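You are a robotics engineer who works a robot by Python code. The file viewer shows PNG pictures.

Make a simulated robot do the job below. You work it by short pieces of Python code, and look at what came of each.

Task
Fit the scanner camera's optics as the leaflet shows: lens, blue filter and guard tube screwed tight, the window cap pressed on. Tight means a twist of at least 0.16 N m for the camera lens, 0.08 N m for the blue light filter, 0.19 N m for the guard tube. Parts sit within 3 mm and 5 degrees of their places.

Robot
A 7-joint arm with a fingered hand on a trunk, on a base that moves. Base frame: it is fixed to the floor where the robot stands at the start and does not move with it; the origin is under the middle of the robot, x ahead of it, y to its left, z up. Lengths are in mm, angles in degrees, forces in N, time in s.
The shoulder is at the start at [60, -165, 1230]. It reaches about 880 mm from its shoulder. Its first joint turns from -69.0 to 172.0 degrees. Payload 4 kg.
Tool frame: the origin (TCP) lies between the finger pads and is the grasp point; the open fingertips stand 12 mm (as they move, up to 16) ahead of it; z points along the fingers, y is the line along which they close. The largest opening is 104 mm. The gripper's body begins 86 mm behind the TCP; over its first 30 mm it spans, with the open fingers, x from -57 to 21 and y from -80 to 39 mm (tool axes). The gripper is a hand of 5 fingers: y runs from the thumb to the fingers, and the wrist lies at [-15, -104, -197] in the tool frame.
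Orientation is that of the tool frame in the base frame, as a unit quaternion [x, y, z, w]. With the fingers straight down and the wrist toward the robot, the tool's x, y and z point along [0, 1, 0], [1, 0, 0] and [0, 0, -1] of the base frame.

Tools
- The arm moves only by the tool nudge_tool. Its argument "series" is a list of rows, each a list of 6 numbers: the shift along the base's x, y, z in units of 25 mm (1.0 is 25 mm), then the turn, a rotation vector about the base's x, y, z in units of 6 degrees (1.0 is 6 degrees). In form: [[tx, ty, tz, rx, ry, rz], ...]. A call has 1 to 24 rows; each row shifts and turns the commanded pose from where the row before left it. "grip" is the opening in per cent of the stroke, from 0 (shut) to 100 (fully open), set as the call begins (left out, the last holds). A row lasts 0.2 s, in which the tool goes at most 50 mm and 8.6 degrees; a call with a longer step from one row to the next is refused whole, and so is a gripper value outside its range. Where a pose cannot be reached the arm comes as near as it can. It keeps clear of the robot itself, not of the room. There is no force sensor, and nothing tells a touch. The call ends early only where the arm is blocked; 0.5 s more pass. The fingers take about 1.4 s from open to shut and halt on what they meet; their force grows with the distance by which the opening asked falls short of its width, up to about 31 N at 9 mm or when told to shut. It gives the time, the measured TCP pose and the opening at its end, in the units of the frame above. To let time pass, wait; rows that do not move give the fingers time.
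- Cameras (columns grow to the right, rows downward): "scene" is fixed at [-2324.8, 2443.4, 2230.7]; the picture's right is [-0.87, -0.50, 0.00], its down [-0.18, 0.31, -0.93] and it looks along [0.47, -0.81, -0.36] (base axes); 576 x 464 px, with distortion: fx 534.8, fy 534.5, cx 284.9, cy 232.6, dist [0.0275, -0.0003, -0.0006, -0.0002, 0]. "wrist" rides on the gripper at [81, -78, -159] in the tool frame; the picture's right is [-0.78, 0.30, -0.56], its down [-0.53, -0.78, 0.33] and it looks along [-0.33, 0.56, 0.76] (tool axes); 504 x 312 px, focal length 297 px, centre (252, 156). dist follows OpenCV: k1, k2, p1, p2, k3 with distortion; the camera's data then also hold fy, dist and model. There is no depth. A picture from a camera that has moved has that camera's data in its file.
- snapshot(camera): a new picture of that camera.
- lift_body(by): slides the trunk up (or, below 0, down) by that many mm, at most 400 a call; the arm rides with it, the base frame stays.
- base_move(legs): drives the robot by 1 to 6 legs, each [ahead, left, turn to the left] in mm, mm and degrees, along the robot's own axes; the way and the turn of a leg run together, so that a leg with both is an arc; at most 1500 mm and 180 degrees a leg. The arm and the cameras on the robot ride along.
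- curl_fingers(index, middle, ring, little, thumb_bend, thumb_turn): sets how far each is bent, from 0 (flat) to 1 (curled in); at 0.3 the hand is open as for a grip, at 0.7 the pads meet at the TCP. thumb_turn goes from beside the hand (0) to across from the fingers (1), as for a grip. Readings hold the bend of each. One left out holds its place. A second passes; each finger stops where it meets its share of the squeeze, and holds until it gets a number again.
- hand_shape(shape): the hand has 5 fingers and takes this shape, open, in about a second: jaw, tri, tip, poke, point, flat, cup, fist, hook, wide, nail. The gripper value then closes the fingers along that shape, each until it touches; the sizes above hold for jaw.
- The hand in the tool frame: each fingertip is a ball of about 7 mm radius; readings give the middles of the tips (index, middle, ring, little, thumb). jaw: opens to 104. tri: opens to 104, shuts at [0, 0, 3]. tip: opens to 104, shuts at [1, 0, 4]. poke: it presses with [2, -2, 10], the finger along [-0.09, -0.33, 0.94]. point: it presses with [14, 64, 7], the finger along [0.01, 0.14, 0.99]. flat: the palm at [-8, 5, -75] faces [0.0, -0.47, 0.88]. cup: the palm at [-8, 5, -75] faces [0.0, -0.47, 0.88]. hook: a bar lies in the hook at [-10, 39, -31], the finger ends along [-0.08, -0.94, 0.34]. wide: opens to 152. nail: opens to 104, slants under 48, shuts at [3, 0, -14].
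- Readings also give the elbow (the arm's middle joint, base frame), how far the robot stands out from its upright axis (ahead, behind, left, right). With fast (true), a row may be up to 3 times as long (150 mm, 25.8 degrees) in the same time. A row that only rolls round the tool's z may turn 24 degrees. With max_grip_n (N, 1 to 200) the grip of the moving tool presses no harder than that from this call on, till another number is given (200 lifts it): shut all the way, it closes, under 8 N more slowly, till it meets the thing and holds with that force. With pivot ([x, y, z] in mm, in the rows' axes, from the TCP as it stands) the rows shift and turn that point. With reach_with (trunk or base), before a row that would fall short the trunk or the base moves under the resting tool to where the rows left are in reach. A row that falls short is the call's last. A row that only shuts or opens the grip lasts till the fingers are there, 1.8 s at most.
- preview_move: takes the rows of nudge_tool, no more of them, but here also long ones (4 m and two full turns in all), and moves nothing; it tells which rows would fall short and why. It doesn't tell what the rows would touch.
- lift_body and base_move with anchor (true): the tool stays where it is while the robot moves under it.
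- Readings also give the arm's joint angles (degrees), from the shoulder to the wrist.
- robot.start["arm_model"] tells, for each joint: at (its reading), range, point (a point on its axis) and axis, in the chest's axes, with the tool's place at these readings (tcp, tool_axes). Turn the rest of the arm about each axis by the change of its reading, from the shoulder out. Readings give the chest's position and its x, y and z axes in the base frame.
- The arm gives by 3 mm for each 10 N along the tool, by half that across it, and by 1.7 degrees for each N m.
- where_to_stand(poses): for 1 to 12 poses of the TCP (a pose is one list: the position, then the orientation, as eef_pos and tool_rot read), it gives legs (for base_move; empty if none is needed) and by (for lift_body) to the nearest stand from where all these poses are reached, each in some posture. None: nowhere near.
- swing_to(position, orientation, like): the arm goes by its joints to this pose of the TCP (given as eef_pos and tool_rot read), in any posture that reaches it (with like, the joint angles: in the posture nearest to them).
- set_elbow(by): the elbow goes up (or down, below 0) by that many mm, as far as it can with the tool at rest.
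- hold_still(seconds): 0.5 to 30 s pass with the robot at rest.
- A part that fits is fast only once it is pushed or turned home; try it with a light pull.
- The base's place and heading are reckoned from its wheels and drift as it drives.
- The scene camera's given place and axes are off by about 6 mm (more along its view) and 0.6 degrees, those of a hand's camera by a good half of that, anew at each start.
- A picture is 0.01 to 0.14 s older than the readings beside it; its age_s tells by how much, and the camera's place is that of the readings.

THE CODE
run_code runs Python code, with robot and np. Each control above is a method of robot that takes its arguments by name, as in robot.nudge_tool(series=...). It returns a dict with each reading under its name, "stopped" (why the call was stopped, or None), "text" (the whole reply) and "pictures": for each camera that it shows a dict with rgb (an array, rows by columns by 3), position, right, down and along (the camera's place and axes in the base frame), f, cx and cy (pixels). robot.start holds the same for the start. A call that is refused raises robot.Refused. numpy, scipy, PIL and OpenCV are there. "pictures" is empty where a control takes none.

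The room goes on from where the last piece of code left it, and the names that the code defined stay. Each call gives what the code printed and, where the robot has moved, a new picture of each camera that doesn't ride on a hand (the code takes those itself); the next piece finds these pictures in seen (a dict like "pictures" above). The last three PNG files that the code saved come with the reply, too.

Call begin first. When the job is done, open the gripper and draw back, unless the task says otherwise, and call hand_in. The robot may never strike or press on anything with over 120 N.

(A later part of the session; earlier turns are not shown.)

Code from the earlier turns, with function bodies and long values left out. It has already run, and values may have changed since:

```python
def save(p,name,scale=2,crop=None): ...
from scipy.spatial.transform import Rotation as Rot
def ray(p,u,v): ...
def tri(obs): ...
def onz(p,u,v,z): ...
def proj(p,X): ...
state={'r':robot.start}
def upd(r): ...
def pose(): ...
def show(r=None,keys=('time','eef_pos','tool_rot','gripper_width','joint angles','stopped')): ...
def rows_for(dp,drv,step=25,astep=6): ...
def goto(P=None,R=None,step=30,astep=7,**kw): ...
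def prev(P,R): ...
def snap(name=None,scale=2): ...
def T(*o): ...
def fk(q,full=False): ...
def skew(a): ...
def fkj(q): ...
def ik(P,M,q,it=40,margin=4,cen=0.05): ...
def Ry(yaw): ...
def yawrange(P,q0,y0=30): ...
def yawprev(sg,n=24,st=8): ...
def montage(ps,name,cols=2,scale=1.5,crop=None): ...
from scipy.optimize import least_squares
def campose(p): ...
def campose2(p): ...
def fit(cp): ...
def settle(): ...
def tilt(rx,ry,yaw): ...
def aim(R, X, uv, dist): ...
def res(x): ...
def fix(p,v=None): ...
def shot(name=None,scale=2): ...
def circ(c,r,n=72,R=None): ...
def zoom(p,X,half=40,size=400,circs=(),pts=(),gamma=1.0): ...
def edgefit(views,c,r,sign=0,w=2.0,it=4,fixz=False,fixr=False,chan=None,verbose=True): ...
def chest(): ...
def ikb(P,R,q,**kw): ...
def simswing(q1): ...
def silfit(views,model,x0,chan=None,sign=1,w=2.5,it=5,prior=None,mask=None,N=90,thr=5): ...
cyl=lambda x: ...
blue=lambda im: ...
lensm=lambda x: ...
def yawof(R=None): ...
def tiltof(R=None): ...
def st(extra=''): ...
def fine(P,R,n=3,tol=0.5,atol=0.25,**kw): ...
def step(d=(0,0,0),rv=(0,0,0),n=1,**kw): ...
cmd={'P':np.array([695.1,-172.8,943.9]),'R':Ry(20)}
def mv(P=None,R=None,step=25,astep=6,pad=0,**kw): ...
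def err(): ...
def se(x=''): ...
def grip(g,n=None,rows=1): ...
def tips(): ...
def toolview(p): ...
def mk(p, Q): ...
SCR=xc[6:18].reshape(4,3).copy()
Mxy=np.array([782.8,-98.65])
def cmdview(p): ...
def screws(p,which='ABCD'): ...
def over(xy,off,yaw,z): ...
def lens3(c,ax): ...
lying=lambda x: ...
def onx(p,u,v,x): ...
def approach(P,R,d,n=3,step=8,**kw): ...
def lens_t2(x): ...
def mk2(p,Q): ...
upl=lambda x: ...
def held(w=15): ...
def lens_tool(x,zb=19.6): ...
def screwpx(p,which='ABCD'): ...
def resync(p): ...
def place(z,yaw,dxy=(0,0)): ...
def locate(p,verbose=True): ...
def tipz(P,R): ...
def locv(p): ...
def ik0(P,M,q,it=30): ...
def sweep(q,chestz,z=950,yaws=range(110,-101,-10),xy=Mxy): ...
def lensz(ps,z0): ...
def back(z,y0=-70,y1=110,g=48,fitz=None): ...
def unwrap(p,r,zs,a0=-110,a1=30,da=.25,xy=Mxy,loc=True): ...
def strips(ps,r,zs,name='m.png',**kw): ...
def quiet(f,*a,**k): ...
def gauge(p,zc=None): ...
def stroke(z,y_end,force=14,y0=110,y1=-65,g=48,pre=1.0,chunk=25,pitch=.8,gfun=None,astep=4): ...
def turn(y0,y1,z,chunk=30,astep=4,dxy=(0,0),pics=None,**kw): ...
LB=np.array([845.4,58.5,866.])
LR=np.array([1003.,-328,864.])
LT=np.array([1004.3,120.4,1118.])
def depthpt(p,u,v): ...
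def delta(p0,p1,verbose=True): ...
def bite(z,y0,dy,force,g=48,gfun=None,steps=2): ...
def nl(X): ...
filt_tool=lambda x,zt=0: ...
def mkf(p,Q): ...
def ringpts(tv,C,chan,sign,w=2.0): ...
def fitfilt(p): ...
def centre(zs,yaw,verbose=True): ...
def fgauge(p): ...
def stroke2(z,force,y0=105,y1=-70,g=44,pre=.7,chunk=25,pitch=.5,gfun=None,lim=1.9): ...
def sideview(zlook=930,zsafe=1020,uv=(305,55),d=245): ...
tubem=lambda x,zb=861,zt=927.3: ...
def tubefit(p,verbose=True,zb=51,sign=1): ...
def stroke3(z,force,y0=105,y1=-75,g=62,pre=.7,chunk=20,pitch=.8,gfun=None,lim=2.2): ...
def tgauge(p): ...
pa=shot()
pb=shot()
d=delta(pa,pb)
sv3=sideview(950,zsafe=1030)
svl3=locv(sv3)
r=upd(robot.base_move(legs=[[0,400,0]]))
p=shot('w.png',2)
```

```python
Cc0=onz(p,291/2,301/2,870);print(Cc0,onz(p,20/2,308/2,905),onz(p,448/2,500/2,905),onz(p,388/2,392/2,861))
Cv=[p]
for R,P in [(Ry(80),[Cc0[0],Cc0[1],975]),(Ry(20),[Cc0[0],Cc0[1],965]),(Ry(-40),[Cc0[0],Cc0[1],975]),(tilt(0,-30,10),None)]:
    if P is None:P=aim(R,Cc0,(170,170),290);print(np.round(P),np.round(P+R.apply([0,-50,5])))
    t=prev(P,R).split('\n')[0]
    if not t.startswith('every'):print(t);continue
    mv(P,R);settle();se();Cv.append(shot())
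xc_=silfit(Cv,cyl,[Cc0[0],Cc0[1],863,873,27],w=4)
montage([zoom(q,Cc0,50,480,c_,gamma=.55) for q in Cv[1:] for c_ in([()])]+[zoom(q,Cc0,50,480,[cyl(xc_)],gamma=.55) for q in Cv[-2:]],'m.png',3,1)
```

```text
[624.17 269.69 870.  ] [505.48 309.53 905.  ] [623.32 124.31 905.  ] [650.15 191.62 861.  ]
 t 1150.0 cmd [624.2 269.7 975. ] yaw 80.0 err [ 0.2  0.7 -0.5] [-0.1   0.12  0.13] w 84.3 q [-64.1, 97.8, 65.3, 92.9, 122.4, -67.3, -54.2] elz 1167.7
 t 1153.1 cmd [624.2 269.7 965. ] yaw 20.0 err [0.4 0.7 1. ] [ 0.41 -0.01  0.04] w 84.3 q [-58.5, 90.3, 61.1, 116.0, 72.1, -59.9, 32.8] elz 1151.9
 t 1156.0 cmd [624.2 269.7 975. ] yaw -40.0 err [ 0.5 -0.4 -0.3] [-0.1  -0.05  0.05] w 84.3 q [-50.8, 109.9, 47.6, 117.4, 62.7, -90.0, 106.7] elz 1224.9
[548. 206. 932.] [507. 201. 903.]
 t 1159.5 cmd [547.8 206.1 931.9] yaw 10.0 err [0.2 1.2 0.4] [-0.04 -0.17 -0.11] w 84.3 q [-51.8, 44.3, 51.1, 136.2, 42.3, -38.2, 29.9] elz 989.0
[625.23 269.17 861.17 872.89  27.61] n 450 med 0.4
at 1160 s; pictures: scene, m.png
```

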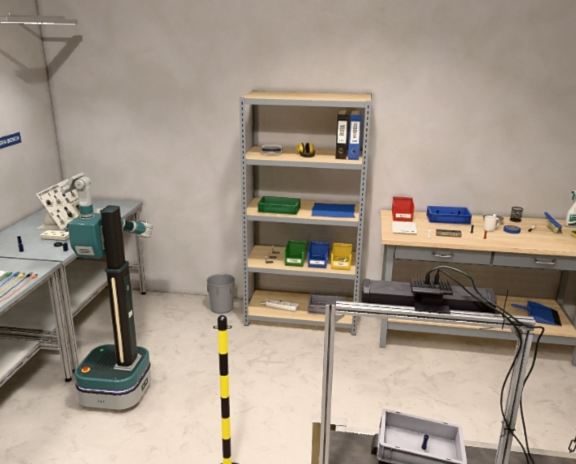

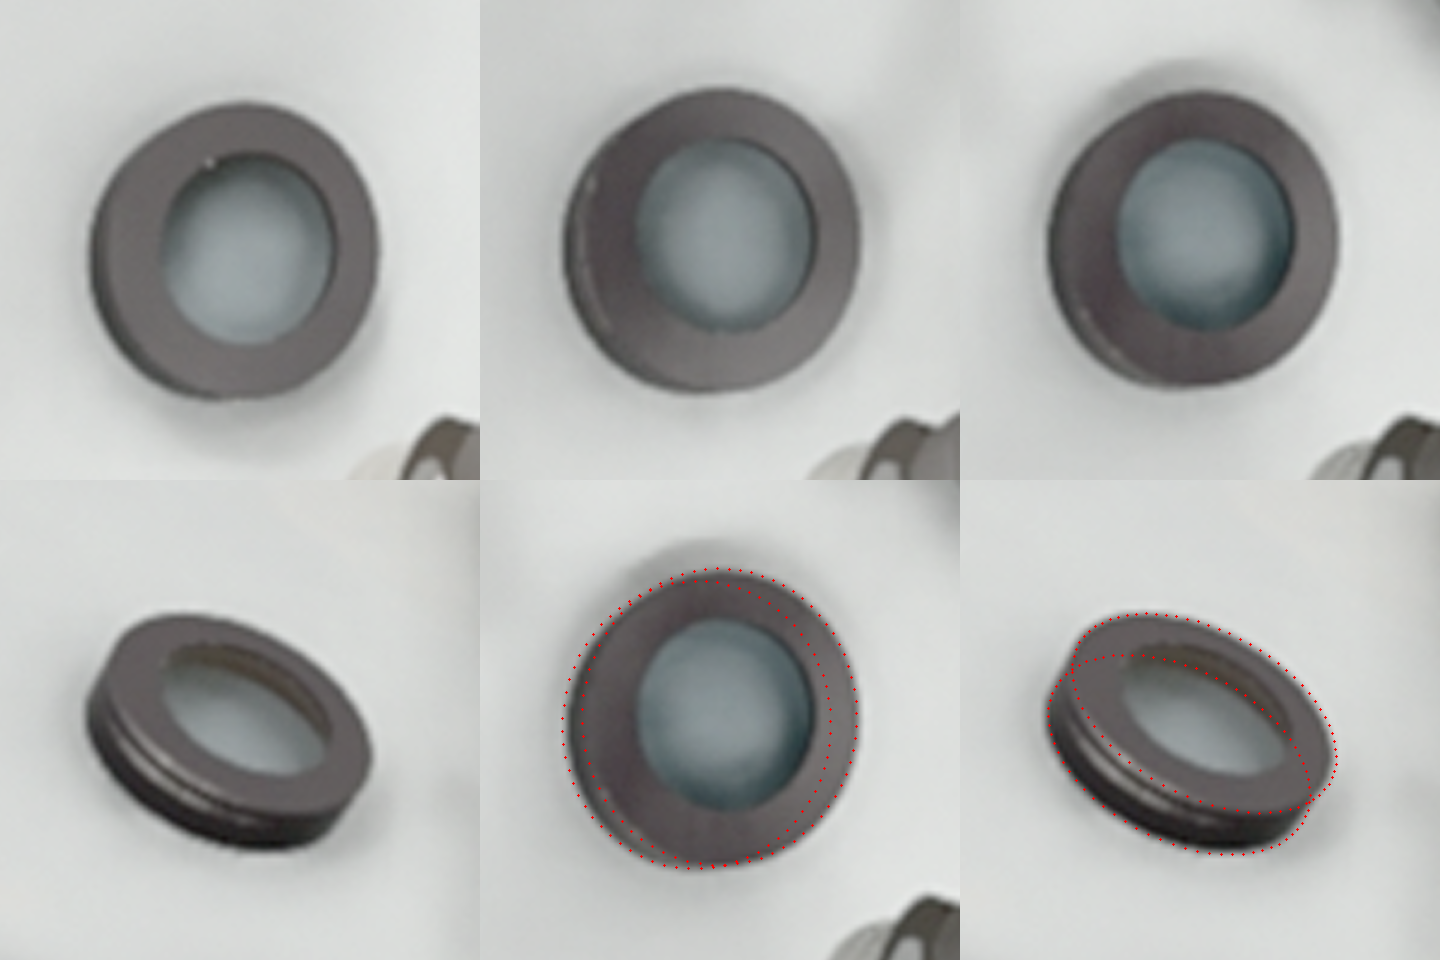

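```python
mv(cmd['P']+[10,0,60],step=15);mv([625.2,269.2,990],Ry(40),grip=68);se()
Cxy=xc_[:2].copy();G=over(Cxy,(0,0),40,880)
print(approach(G,Ry(40),[0,0,45]));se()
m0=shot()
cap_tool=lambda x,zt:np.vstack([circ([x[0],x[1],zt],27.2),circ([x[0],x[1],zt+11.7],27.6)])
def mkc(p,Q):
    u0,v0=proj(p,[0,0,3]);X=(Q[:,0]-u0);Y=(Q[:,1]-v0)
    return ~((Y>22)&(X>-28))&~((X>30)&(Y>-5))
x=silfit([toolview(m0)],lambda y:cap_tool(y,7.1),[0,0],mask=mkc,w=4)
o=Ry(40).apply([x[0],x[1]+0.3,0])
mv([G[0]+o[0],G[1]+o[1],872.5],step=2);settle();se();m1=shot()
x1=silfit([toolview(m1)],lambda y:cap_tool(y,-.4),[0,0],mask=mkc,w=3)
grip(0,12);settle();se();print(tips().tolist());m2=shot()
mv(cmd['P']+[0,0,4],step=2);upd(robot.hold_still(seconds=3));se();print(tips().tolist());m3=shot()
x3=silfit([toolview(m3)],lambda y:cap_tool(y,-.4),[0,0],mask=mkc,w=3)
montage([zoom(toolview(p),[0,0,3],65,600,[cap_tool(x1,-.4)],gamma=.6) for p in(m0,m1,m2,m3)],'m.png',2,1)
```

```text
t 1163.1 cmd [625.2 269.2 990. ] yaw 40.0 err [ 1.6 -0.7 -0.3] [-0.2  -0.16  0.31] w 71.6 q [-44.3, 91.1, 52.8, 108.6, 92.3, -60.8, 1.2] elz 1142.8
[ 1.57 -0.1   0.8 ]
 t 1169.3 cmd [625.2 269.2 880. ] yaw 40.0 err [-2.   0.5  0.7] [-0.01  0.26 -0.16] w 71.6 q [-51.7, 91.0, 41.1, 109.0, 85.3, -42.9, 2.8] elz 1138.7
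[-0.71  0.45] n 64 med 0.1
 t 1170.8 cmd [626.3 269.1 872.5] yaw 40.0 err [-0.6  0.1  0.7] [-0.01  0.26 -0.16] w 71.6 q [-52.4, 91.6, 40.2, 108.4, 85.2, -41.2, 2.8] elz 1140.7
[ 0.06 -0.2 ] n 56 med 0.2
 t 1173.0 cmd [626.3 269.1 872.5] yaw 40.0 err [-0.6  0.1  0.7] [-0.01  0.26 -0.16] w 47.0 q [-52.4, 91.6, 40.2, 108.4, 85.2, -41.2, 2.8] elz 1140.7
[[9.0, 29.2, 4.0], [-8.5, 28.4, 4.1], [0.2, -33.7, 2.5]]
 t 1176.8 cmd [626.3 269.1 876.5] yaw 40.0 err [-1.   1.5 -0.8] [-0.01  0.26 -0.16] w 46.9 q [-52.1, 91.6, 40.4, 108.6, 85.2, -41.7, 3.0] elz 1140.7
[[9.0, 29.2, 4.0], [-8.8, 29.9, 3.8], [0.5, -34.3, 3.1]]
[-0.6  -1.92] n 55 med 0.11
at 1177 s; pictures: scene, m.png
```

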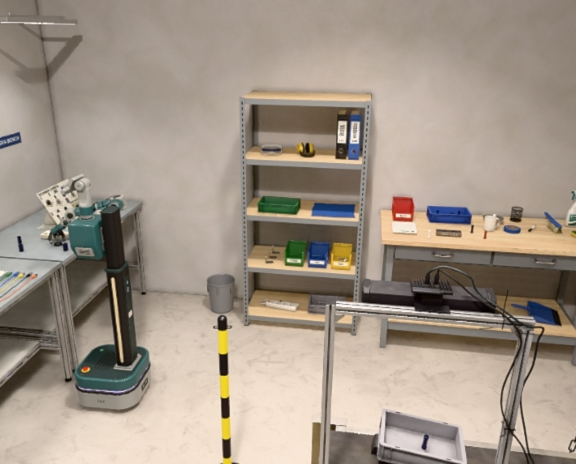

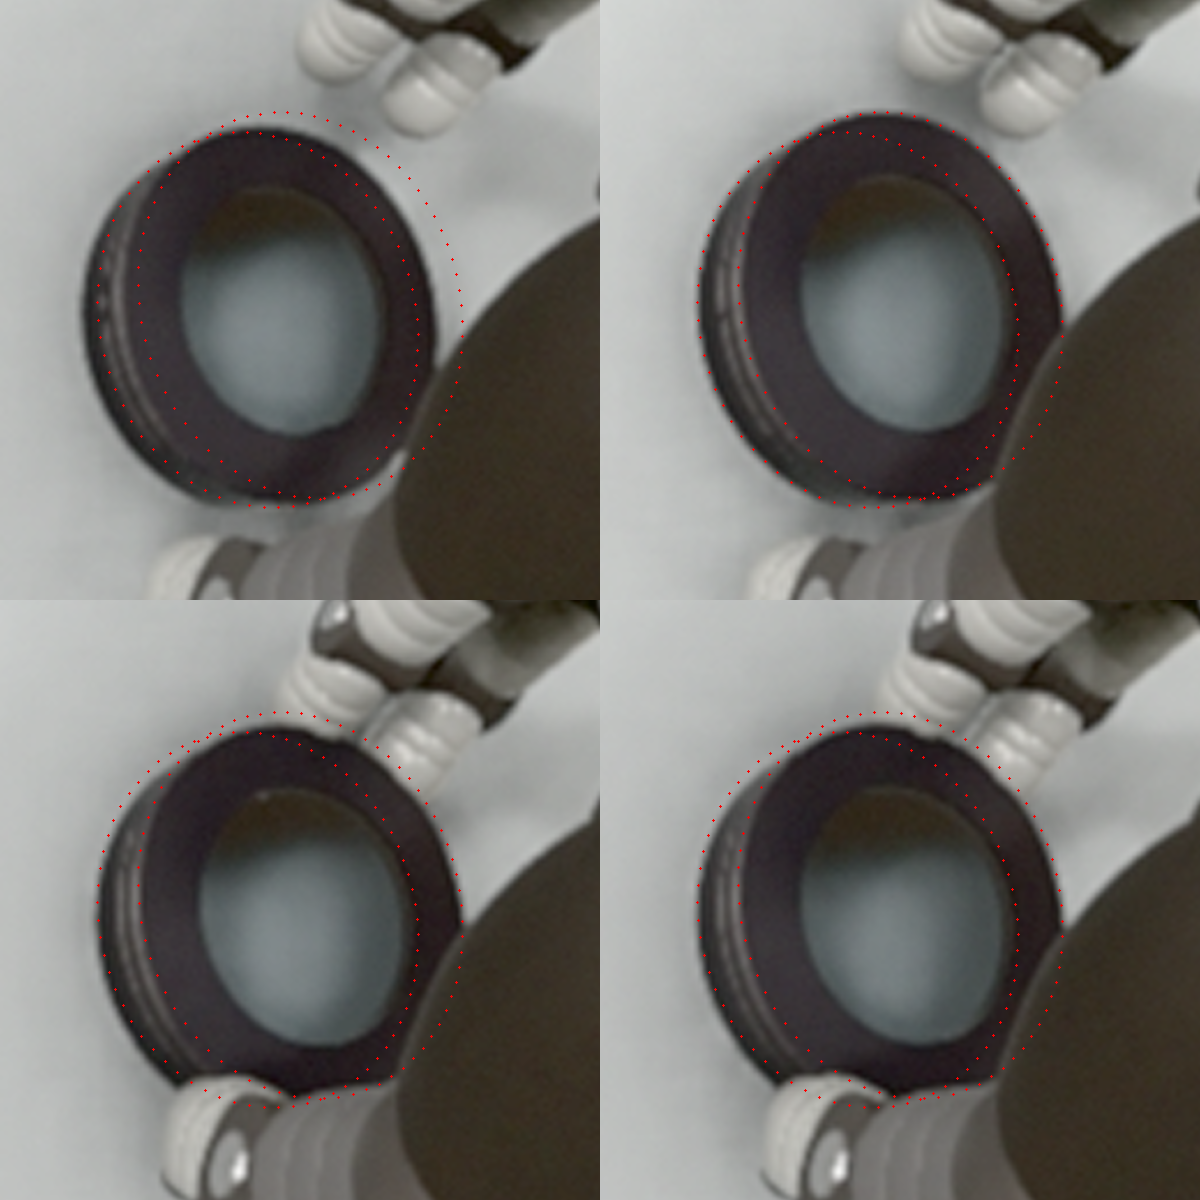

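```python
part={'o':np.array([-0.6,-1.9,11.3]),'R':Rot.identity()}
for z in (905,940):
    mv([cmd['P'][0],cmd['P'][1],z],step=7);held(35)
r=upd(robot.base_move(legs=[[0,-220,0]]));cmd['P'],cmd['R']=pose();held(35);se();print(r['robot x, y, heading'])
for z in (980,1022):
    mv([cmd['P'][0],cmd['P'][1],z],step=7);held(35)
r=upd(robot.base_move(legs=[[0,-180,0]]));cmd['P'],cmd['R']=pose();held(35);se();print(r['robot x, y, heading'])
settle();n0=shot('w.png',2)
x4=silfit([toolview(n0)],lambda y:cap_tool(y,-.4),x3,mask=mkc,w=2.5)
print(screws(n0))
montage([zoom(n0,[783,-99,920],110,900,[(np.r_[Mxy,988],24)],SCR,gamma=.7)],'m.png',1,1)
```

```text
t 1182.2 cmd [706.3  64.  938.8] yaw 39.7 err [0. 0. 0.] [0. 0. 0.] w 46.5 q [-44.7, 90.0, 45.0, 109.6, 88.8, -53.3, 1.9] elz 1134.1
[117.7, 238.4, 21.7]
 t 1188.2 cmd [ 771.4 -107.6 1022.2] yaw 39.6 err [0. 0. 0.] [0. 0. 0.] w 46.6 q [-36.5, 92.2, 49.9, 108.0, 94.4, -65.3, 2.3] elz 1152.7
[182.3, 65.9, 21.5]
[-0.63 -1.97] n 55 med 0.2
{'A': array([-5.92, -1.17]), 'B': array([ 1.3 , -5.22]), 'C': array([1.96, 6.73])}
at 1189 s; pictures: scene, w.png, m.png
```

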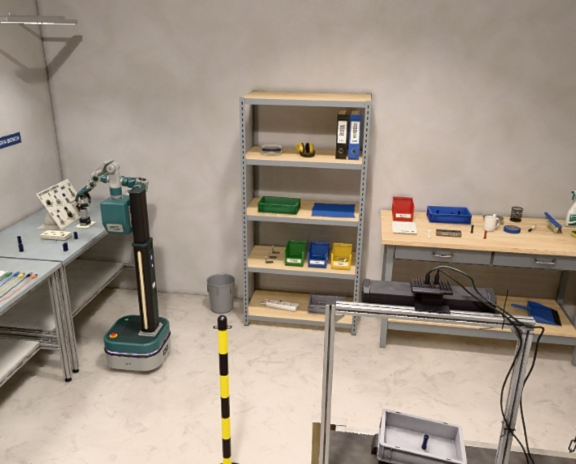

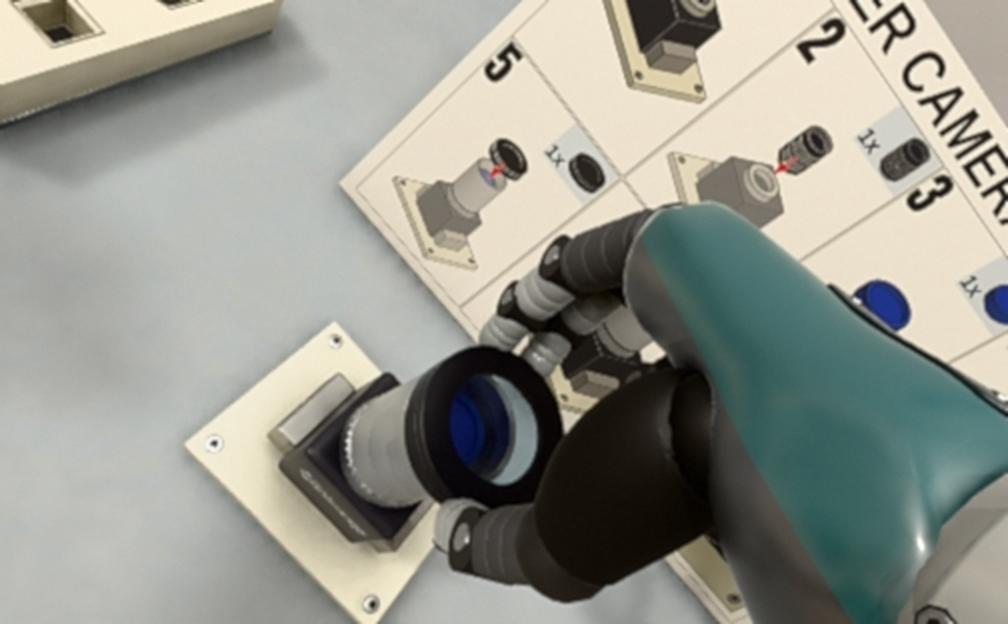

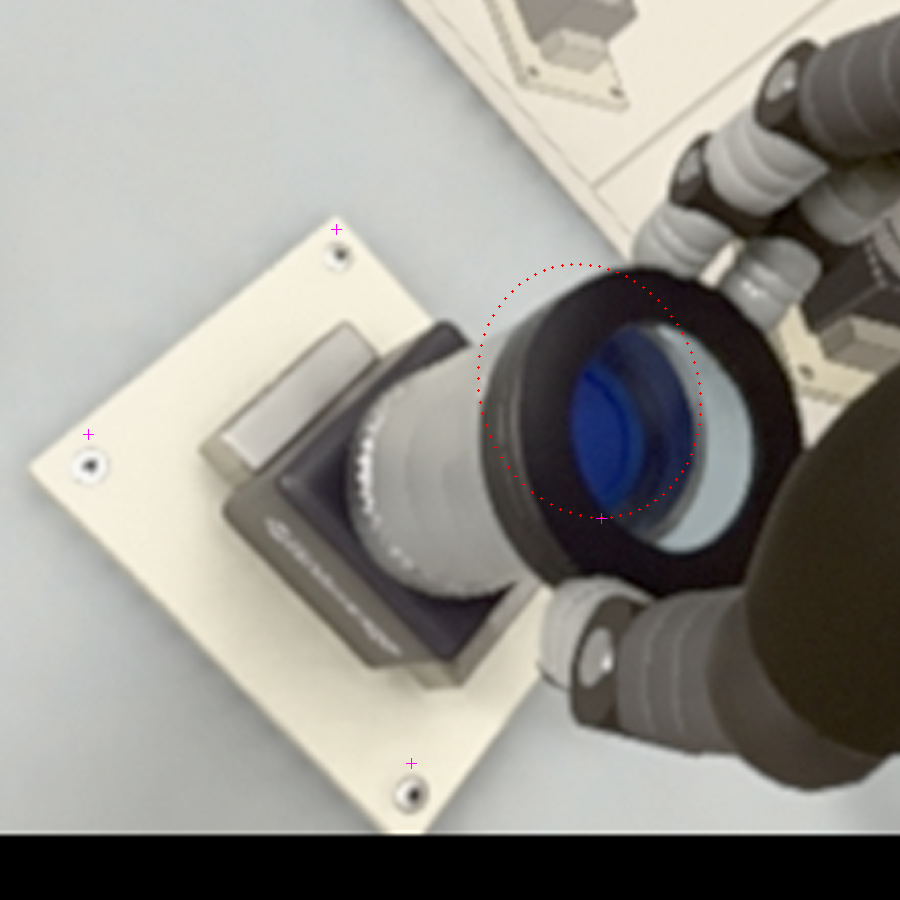

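```python
SCR0=SCR.copy();Mxy0=Mxy.copy()
def setworld(x):
    global SCR,Mxy
    R=Rot.from_euler('z',x[2],degrees=True);c0=np.r_[Mxy0,0]
    SCR=R.apply(SCR0-c0)+c0+[x[0],x[1],x[3] if len(x)>3 else 0];Mxy=Mxy0+x[:2]
px=dict(A=(335/2,341/2),B=(214/2,443/2),C=(371/2,604/2))
def rs(x):
    setworld(x);return np.concatenate([proj(n0,SCR['ABCD'.index(n)])-uv for n,uv in px.items()])
o=least_squares(rs,np.zeros(3));setworld(o.x);print(o.x,o.fun)
N=[]
for yaw in (40,80,110,60,0,-40,-70,-20,20):
    mv(*place(1008,yaw),astep=5,step=6);settle();held(35);N.append(shot())
PX=[screwpx(p) for p in N];print([''.join(d) for d in PX])
def rs2(x):
    setworld(x);return np.concatenate([proj(p,SCR['ABCD'.index(n)])-uv for p,d in zip(N,PX) for n,uv in d.items()])
o2=least_squares(rs2,np.r_[o.x,0],loss='soft_l1',f_scale=.6);setworld(o2.x);print(o2.x,np.round(o2.fun,1),Mxy);se()
for p in N[::2]:silfit([toolview(p)],lambda y:cap_tool(y,-.4),x3,mask=mkc,w=2.5)
montage([zoom(locv(p),np.r_[Mxy,960],70,480,[(np.r_[Mxy,988],24),(np.r_[Mxy,920.5],25.3)],gamma=.7) for p in N[::3]],'m.png',3,1)
```

```text
[-2.58 -6.72 -0.25] [ 0.32 -0.58 -0.44 -0.03  0.36  0.44]
['AB', 'ABD', 'BC', 'AB', 'ABC', 'AD', 'AD', 'AB', 'ABC']
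[-1.96 -5.75 -0.43  0.13] [-0.7 -0.  -0.7 -0.1  0.8  0.2  1.1  0.3  0.9  0.3 -0.6 -0.7 -1.2 -0.2 -1.  -0.4 -1.  -0.5  0.9  0.7  1.1  0.4  0.8  0.4 -0.8 -0.3 -0.6 -0.2 -1.5  0.2 -1.  -0.3  0.3 -1.2 -0.1 -1.  -0.   0.1 -0.1
  0.1 -0.1  0.8] [ 780.84 -104.4 ]
 t 1211.7 cmd [ 781.8 -104.2 1019.3] yaw 20.0 err [-0.9 -0.1  0.4] [ 0.22 -0.29  0.04] w 47.1 q [-24.7, 94.9, 36.0, 112.8, 80.6, -65.5, 30.0] elz 1167.6
[-0.57 -2.36] n 37 med 0.21
[-0.65 -2.26] n 41 med 0.35
[-0.72 -2.1 ] n 39 med 0.2
[-0.3  -2.03] n 41 med 0.3
[-0.81 -2.25] n 36 med 0.2
at 1212 s; pictures: scene, m.png
```

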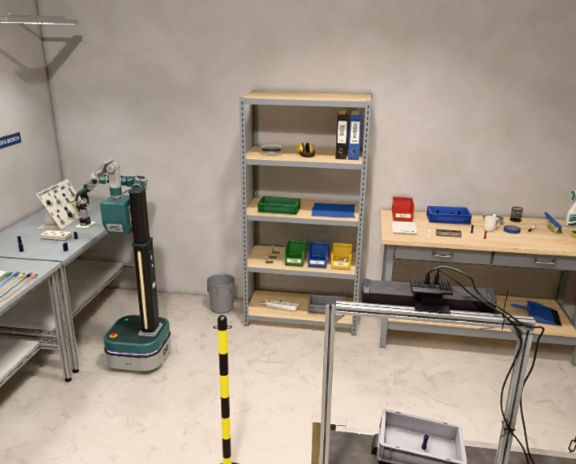

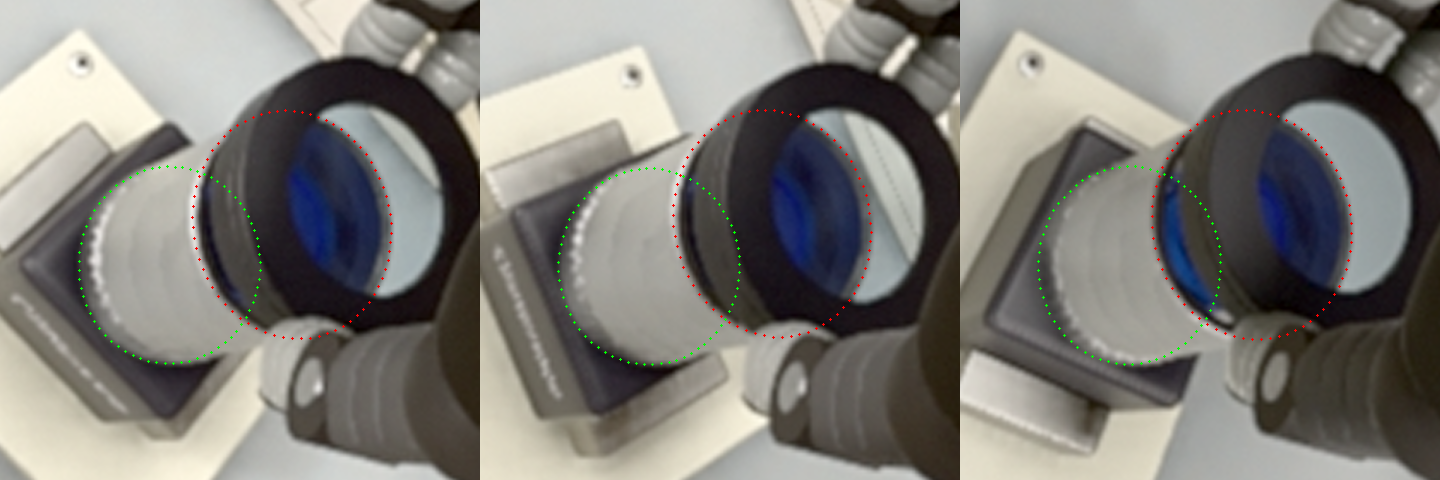

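```python
part={'o':np.array([-0.6,-2.15,11.3]),'R':Rot.identity()}
LB=LB+[-2,-5.7,0];LR=LR+[-2,-5.7,0];LT=LT+[-2,-5.7,0]
centre([1000,997,995,993,991],20)
E=[]
for z in (990,988,986,984,982,980):
    mv(*place(z,20),step=1.5);settle();E.append(shot());print(z,state['r']['gripper_width'],end=' ');locate(E[-1])
montage([zoom(toolview(p),[0,0,12],70,480,[cap_tool([-.6,-2.15],-.4)],gamma=.6) for p in E],'m.png',3,1)
```

```text
loc ABC true-cmd [-0.49 -0.25  1.21] [ 0.25 -0.3  -0.1 ]
   loc ABC true-cmd [-1.33  0.02  0.84] [ 0.26 -0.44 -0.05]
   loc ABC true-cmd [-1.3   0.2   0.81] [ 0.24 -0.3  -0.1 ]
   loc ABC true-cmd [-1.26 -0.4   0.71] [ 0.27 -0.27 -0.03]
   loc ABC true-cmd [-1.61  0.15 -0.27] [ 0.28 -0.22 -0.07]
centre shift [-1.2  -0.06  0.66]
990 46.2    loc ABC true-cmd [-0.41  0.34  0.12] [-0.01  0.28 -0.11]
988 46.5    loc ABC true-cmd [ 0.32  0.39 -0.09] [-0.03  0.27 -0.09]
986 46.2    loc ABC true-cmd [ 0.12  0.45 -0.17] [-0.03  0.28 -0.09]
984 46.2    loc ABC true-cmd [ 0.9   0.33 -0.65] [-0.05  0.37 -0.13]
982 46.1    loc ABC true-cmd [ 0.54  0.28 -0.17] [ 0.02  0.33 -0.08]
980 46.8    loc ABC true-cmd [0.24 0.02 0.45] [ 0.03  0.16 -0.07]
at 1225 s; pictures: scene, m.png
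```

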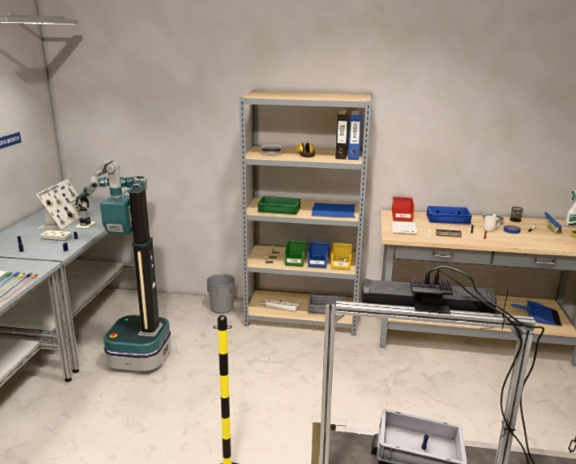

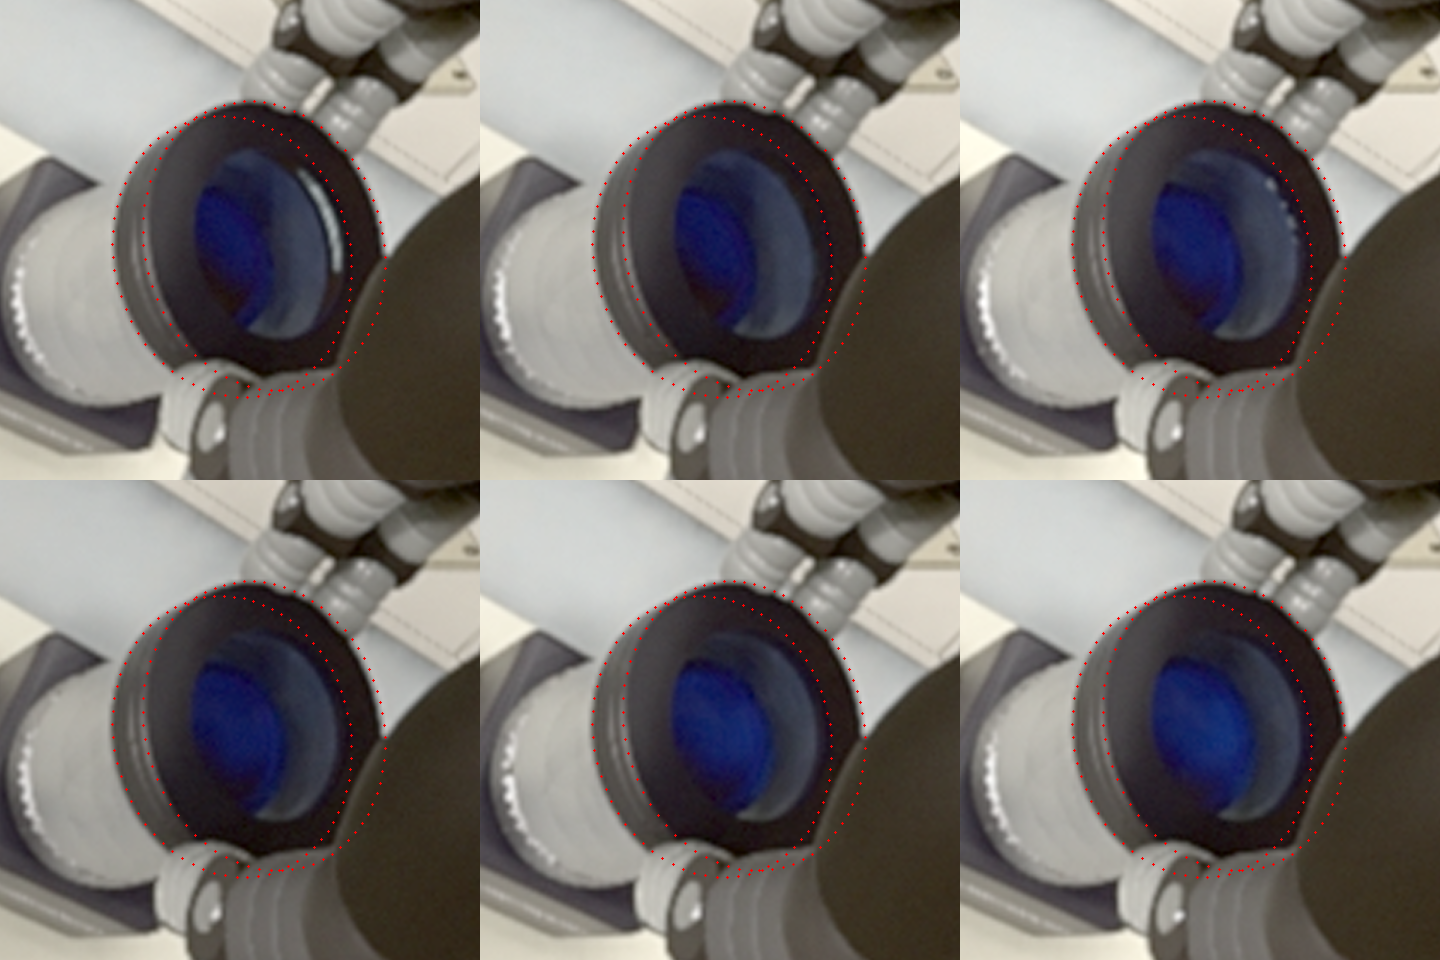

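```python
grip(0,22);settle()
E=[]
for z in (978.5,977,975.5,974,972.5):
    mv(*place(z,20),step=1.5);settle();E.append(shot());P,R=locate(E[-1],False)
    xs=quiet(silfit,[toolview(E[-1])],lambda y:cap_tool([-.6,-2.15],y[0]),[-.4],mask=mkc,w=3)
    print(z,'true',np.round(tipz(P,R)-np.r_[Mxy,0],1),'cap in hand',xs,'w',state['r']['gripper_width'],tips()[:,2])
montage([zoom(toolview(p),[0,0,12],70,480,[cap_tool([-.6,-2.15],-.4)],gamma=.6) for p in E],'m.png',3,1)
```

```text
978.5 true [  0.    0.5 980.3] cap in hand [-0.51] w 43.0 [3.8 4.2 3. ]
977 true [  0.2   0.6 980. ] cap in hand [-0.92] w 43.0 [3.8 2.3 3. ]
975.5 true [  0.6   0.8 979.9] cap in hand [-0.71] w 42.8 [3.8 2.3 3. ]
974 true [  0.8   0.4 979.5] cap in hand [-0.68] w 42.8 [3.8 3.3 3. ]
972.5 true [  0.9   0.6 978.9] cap in hand [-0.82] w 42.8 [3.8 3.3 3. ]
at 1231 s; pictures: scene, m.png
```

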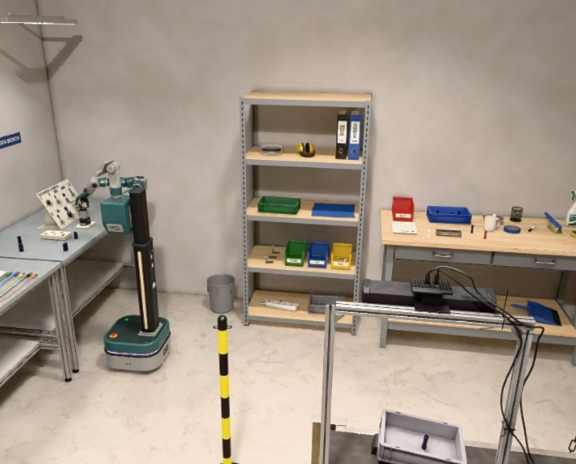

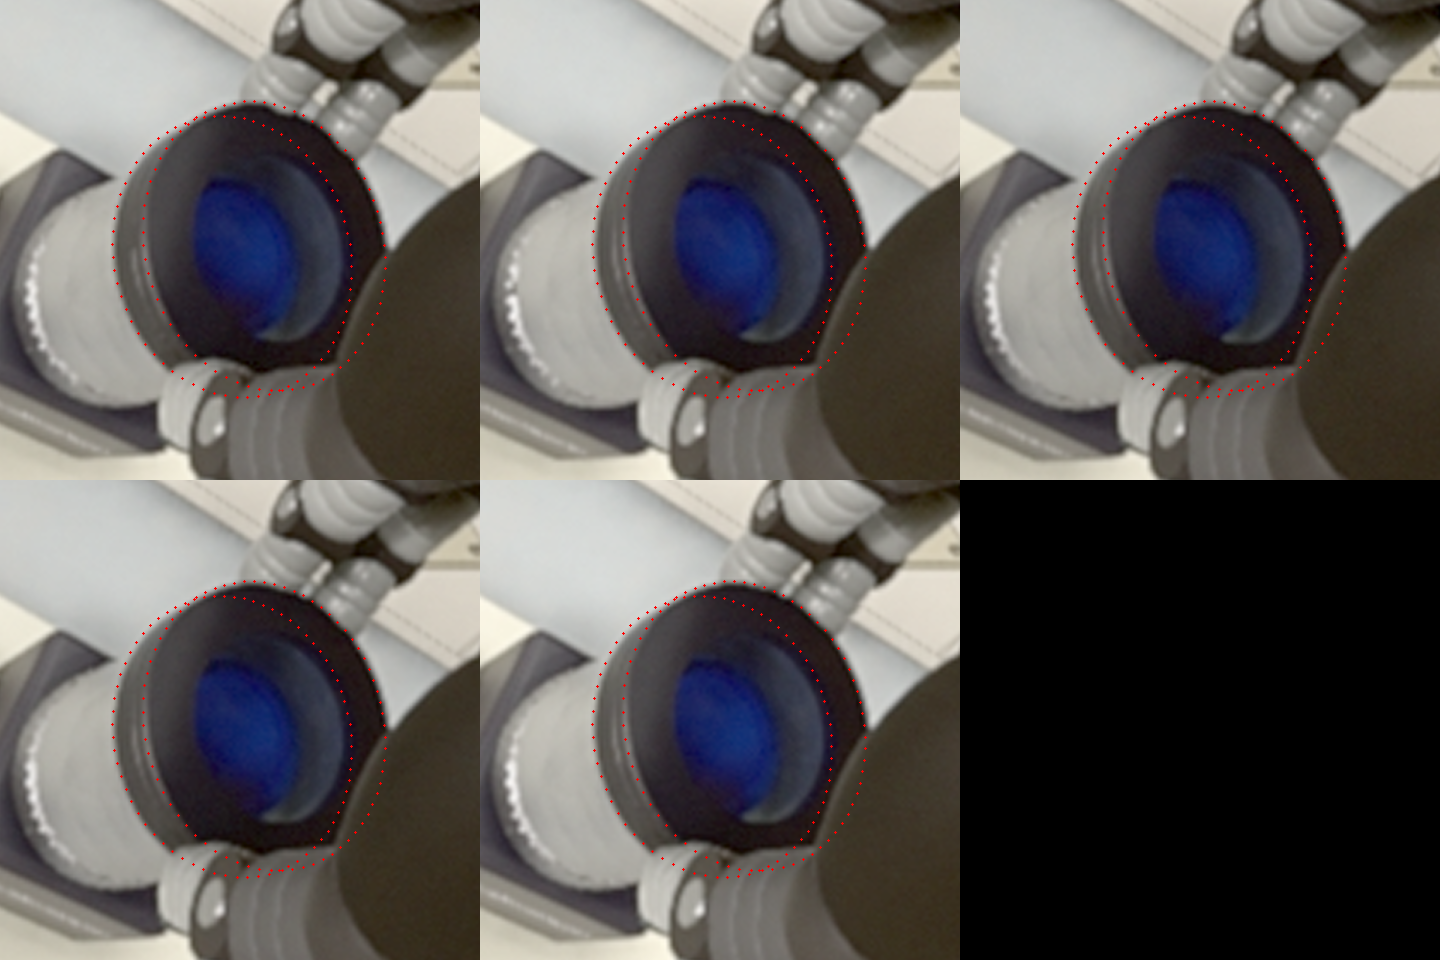

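```python
E2=[]
for z in (976,979.5,981,982.2,979.7):
    mv(*place(z,20),step=1.2);settle();E2.append(shot());P,R=locate(E2[-1],False)
    xs=quiet(silfit,[toolview(E2[-1])],lambda y:cap_tool([-.6,-2.15],y[0]),[-.4],mask=mkc,w=3)
    print(z,'true',np.round(tipz(P,R)-np.r_[Mxy,0],1),'cap in hand',xs,screwpx(E2[-1])['B'])
```

```text
976 true [  0.2   0.8 980.1] cap in hand [-0.51] [100.51 255.43]
979.5 true [  0.2   0.8 980.5] cap in hand [-0.06] [100.63 254.93]
981 true [ -0.    0.9 981.1] cap in hand [0.37] [100.79 254.77]
982.2 true [  0.2   0.2 981.3] cap in hand [0.81] [100.51 254.38]
979.7 true [  0.4   0.8 980.7] cap in hand [0.13] [100.62 254.74]
at 1237 s; pictures: scene
```

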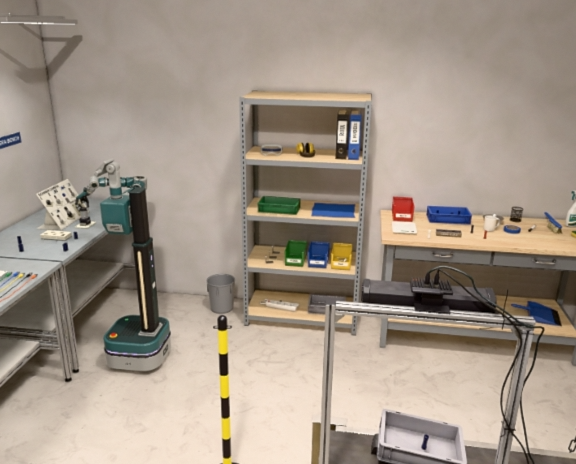

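```python
def capz(p):
    q=locv(p)
    mk_=lambda pp,Q:mkc(toolview(pp),Q)
    return quiet(silfit,[q],lambda y:np.vstack([circ([Mxy[0],Mxy[1],y[0]+11.7],27.2),circ([Mxy[0],Mxy[1],y[0]],27.6)]),[980.],mask=mk_,w=3)[0]
print('before',[round(capz(p),1) for p in E+E2])
grip(0,31);settle();E3=[]
for z in (976,973,971,969.5,968,974,979.7):
    mv(*place(z,20),step=1.5);settle();E3.append(shot());P,R=locate(E3[-1],False)
    print(z,'true',np.round(tipz(P,R)-np.r_[Mxy,0],1),'cap z %.1f'%capz(E3[-1]),'w',state['r']['gripper_width'])
montage([zoom(toolview(p),[0,0,12],70,360,[cap_tool([-.6,-2.15],-.4)],gamma=.6) for p in E3],'m.png',4,1)
```

```text
before [np.float64(980.2), np.float64(980.6), np.float64(980.7), np.float64(980.8), np.float64(980.4), np.float64(980.1), np.float64(980.0), np.float64(979.7), np.float64(980.3), np.float64(980.3)]
976 true [  0.2   0.9 980.1] cap z 980.0 w 38.6
973 true [  0.4   1.4 979.8] cap z 980.1 w 38.5
971 true [  0.6   1.2 979.5] cap z 980.5 w 38.8
969.5 true [  0.7   1.  979.2] cap z 980.7 w 38.8
968 true [  0.9   0.8 979. ] cap z 980.9 w 38.8
974 true [  0.7   1.1 979.8] cap z 980.5 w 38.3
979.7 true [  0.6   0.8 980. ] cap z 980.0 w 38.3
at 1246 s; pictures: scene, m.png
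```

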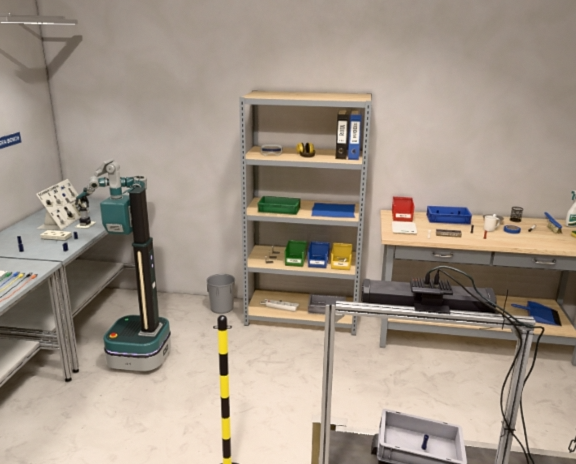

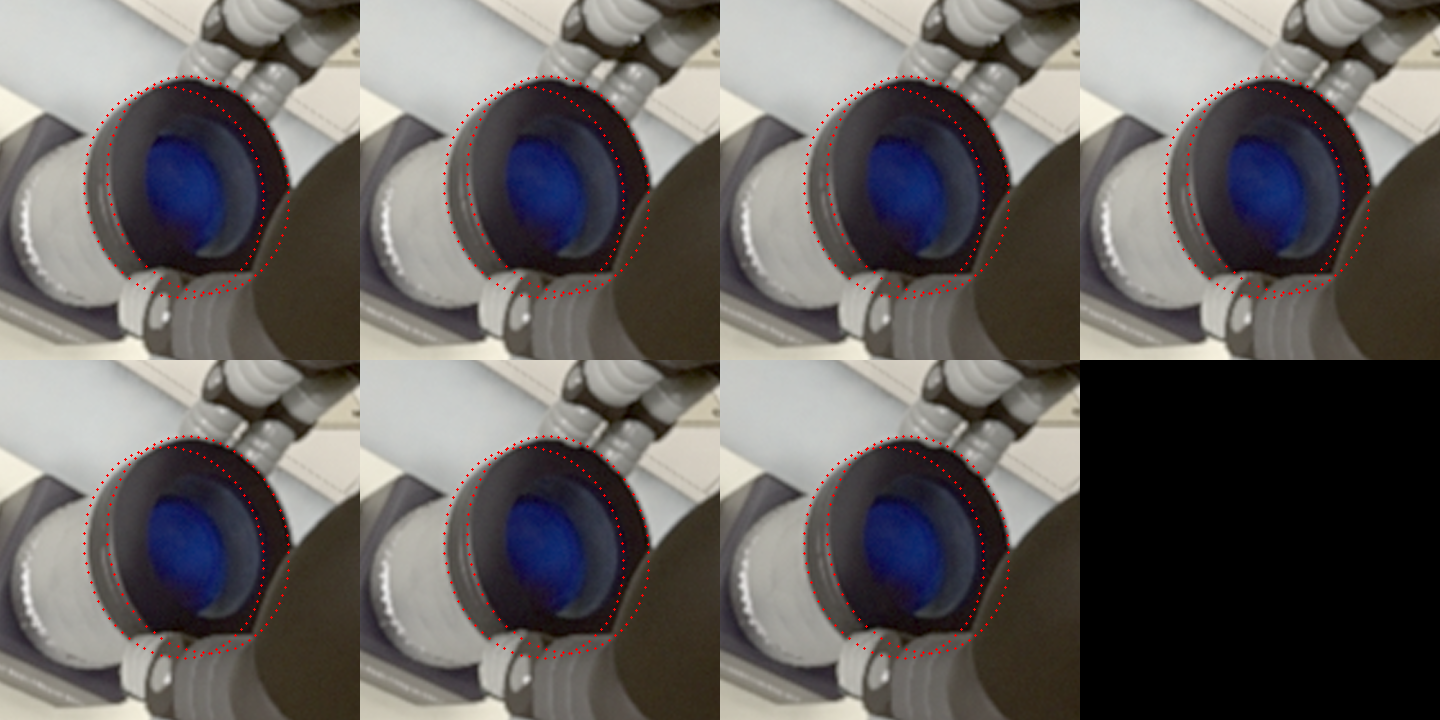

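```python
grip(62,14);settle();mv(*place(980,20),step=1);settle();p=shot();resync(p);centre([980.5,980.2],20);mv(*place(980.2,20));settle();p=shot();print('free: cap z %.1f'%capz(p))
grip(0,14);settle();E4=[]
for z in (980.2,981.5,982.8,980,976,980):
    mv(*place(z,20),step=1.2);settle();E4.append(shot());P,R=locate(E4[-1],False)
    print(z,'true',np.round(tipz(P,R)-np.r_[Mxy,0],1),'cap z %.1f'%capz(E4[-1]),'w',state['r']['gripper_width'])
grip(70);settle();p=shot();print('released: cap z %.1f'%capz(p))
```

```text
loc ABC true-cmd [ 0.61  0.03 -0.42] [ 0.05  0.34 -0.07]
   loc ABC true-cmd [-0.25  0.45  1.01] [ 0.12  0.22 -0.05]
   loc ABC true-cmd [-0.24  0.46  1.25] [ 0.11  0.22 -0.05]
centre shift [-0.24  0.45  1.13]
free: cap z 980.3
980.2 true [  1.   -0.3 979.6] cap z 980.5 w 45.4
981.5 true [  1.3  -0.3 979.9] cap z 980.6 w 45.2
982.8 true [  1.   -0.2 980.4] cap z 980.7 w 45.1
980 true [  1.4  -0.3 979.6] cap z 980.7 w 44.9
976 true [  1.7  -0.1 978.6] cap z 980.6 w 45.0
980 true [  1.    0.  979.7] cap z 980.3 w 44.9
released: cap z 980.6
at 1263 s; pictures: scene
```

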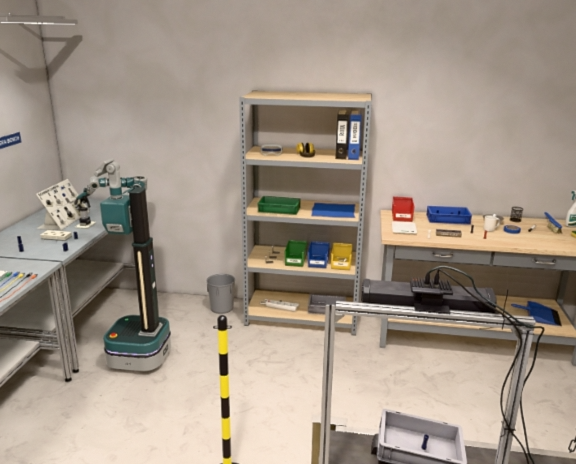

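```python
sv4=sideview(960,zsafe=1045);svl4=locv(sv4)
montage([zoom(svl4,np.r_[Mxy,958],68,700,c_,gamma=.7) for c_ in((),[(np.r_[Mxy,920.5],25.3),(np.r_[Mxy,980.3],27.6),(np.r_[Mxy,992],27.2)])],'m.png',2,1)
```

```text
t 1266.3 cmd [ 719.7 -207.9 1045. ] yaw 44.0 err [ 0.6 -1.   1.2] [-0.03 -0.36 -0.05] w 30.8 q [-18.0, 73.6, 53.3, 106.6, 93.4, -91.0, -15.0] elz 1057.0
every row is in reach [ 720. -208.  948.] [[-65, -58, 939], [-65, -28, 964], [-75, 9, 990], [-60, -69, 952], [-61, -39, 978], [-125, -89, 946], [-142, -77, 961], [-72, -52, 995], [-74, -58, 1015], [-233, 55, 994], [-243, 12, 1091]]
 t 1269.4 cmd [ 719.7 -207.9  948.1] yaw 44.0 err [ 0.2 -2.2  0.7] [-0.09 -0.19 -0.02] w 29.8 q [-31.9, 51.6, 42.3, 138.2, 32.8, -70.0, -21.9] elz 960.7
at 1269 s; pictures: scene, m.png
```

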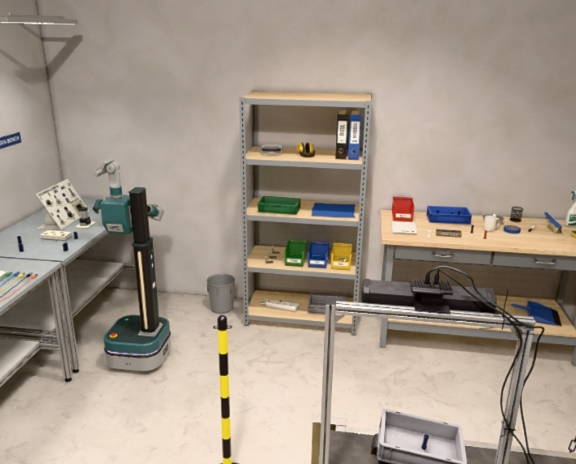

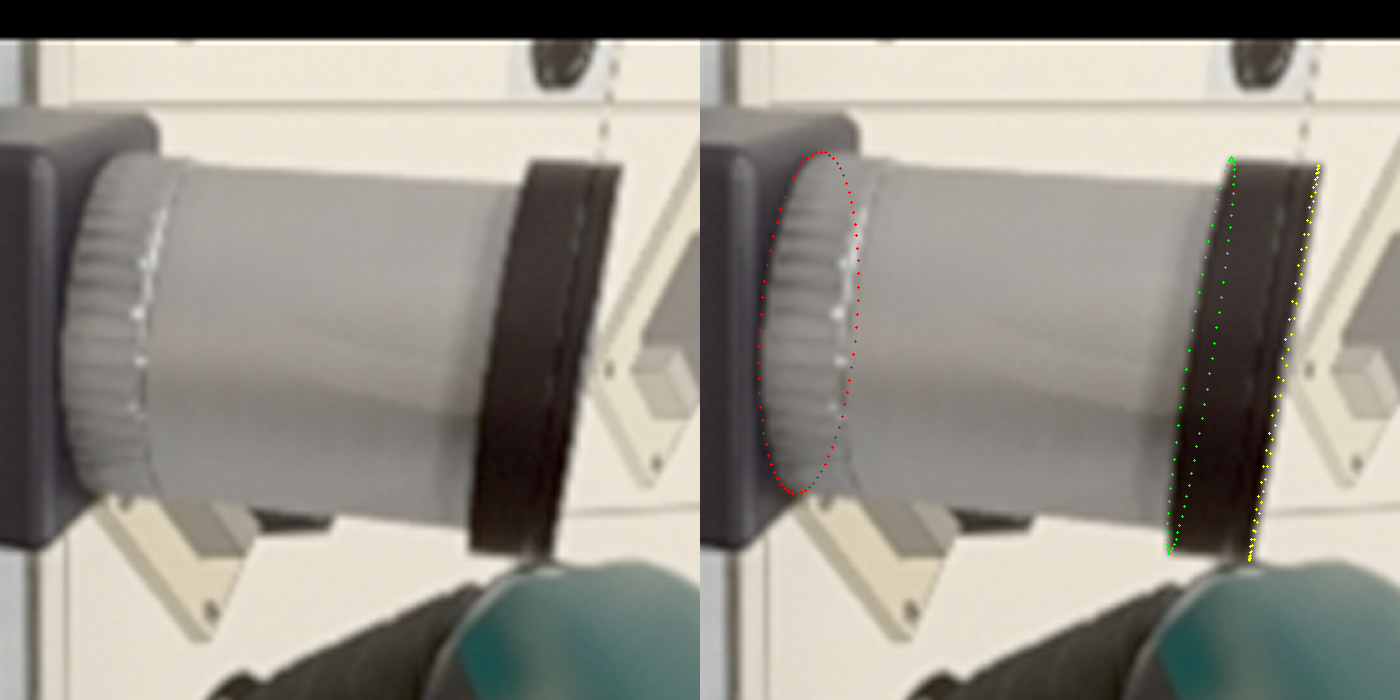

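```python
mv([700,-250,1020],Ry(30),step=12,astep=5,grip=100,max_grip_n=200)
mv([660,-230,1110],Ry(45));settle();se()
fin=shot('w.png',2)
save(robot.snapshot(camera='scene')['pictures']['scene'],'s.png',5,(0,130,220,330))
print(state['r']['gripper_width'],state['r']['elbow'])
```

```text
t 1273.6 cmd [ 660. -230. 1110.] yaw 45.0 err [-0.2 -2.4 -1.4] [ 0.02 -0.26 -0.28] w 103.5 q [-15.5, 72.8, 67.0, 108.7, 98.5, -106.6, -12.0] elz 1055.8
103.5 [411.0, -381.1, 1055.8]
at 1274 s; pictures: scene, w.png, s.png
```

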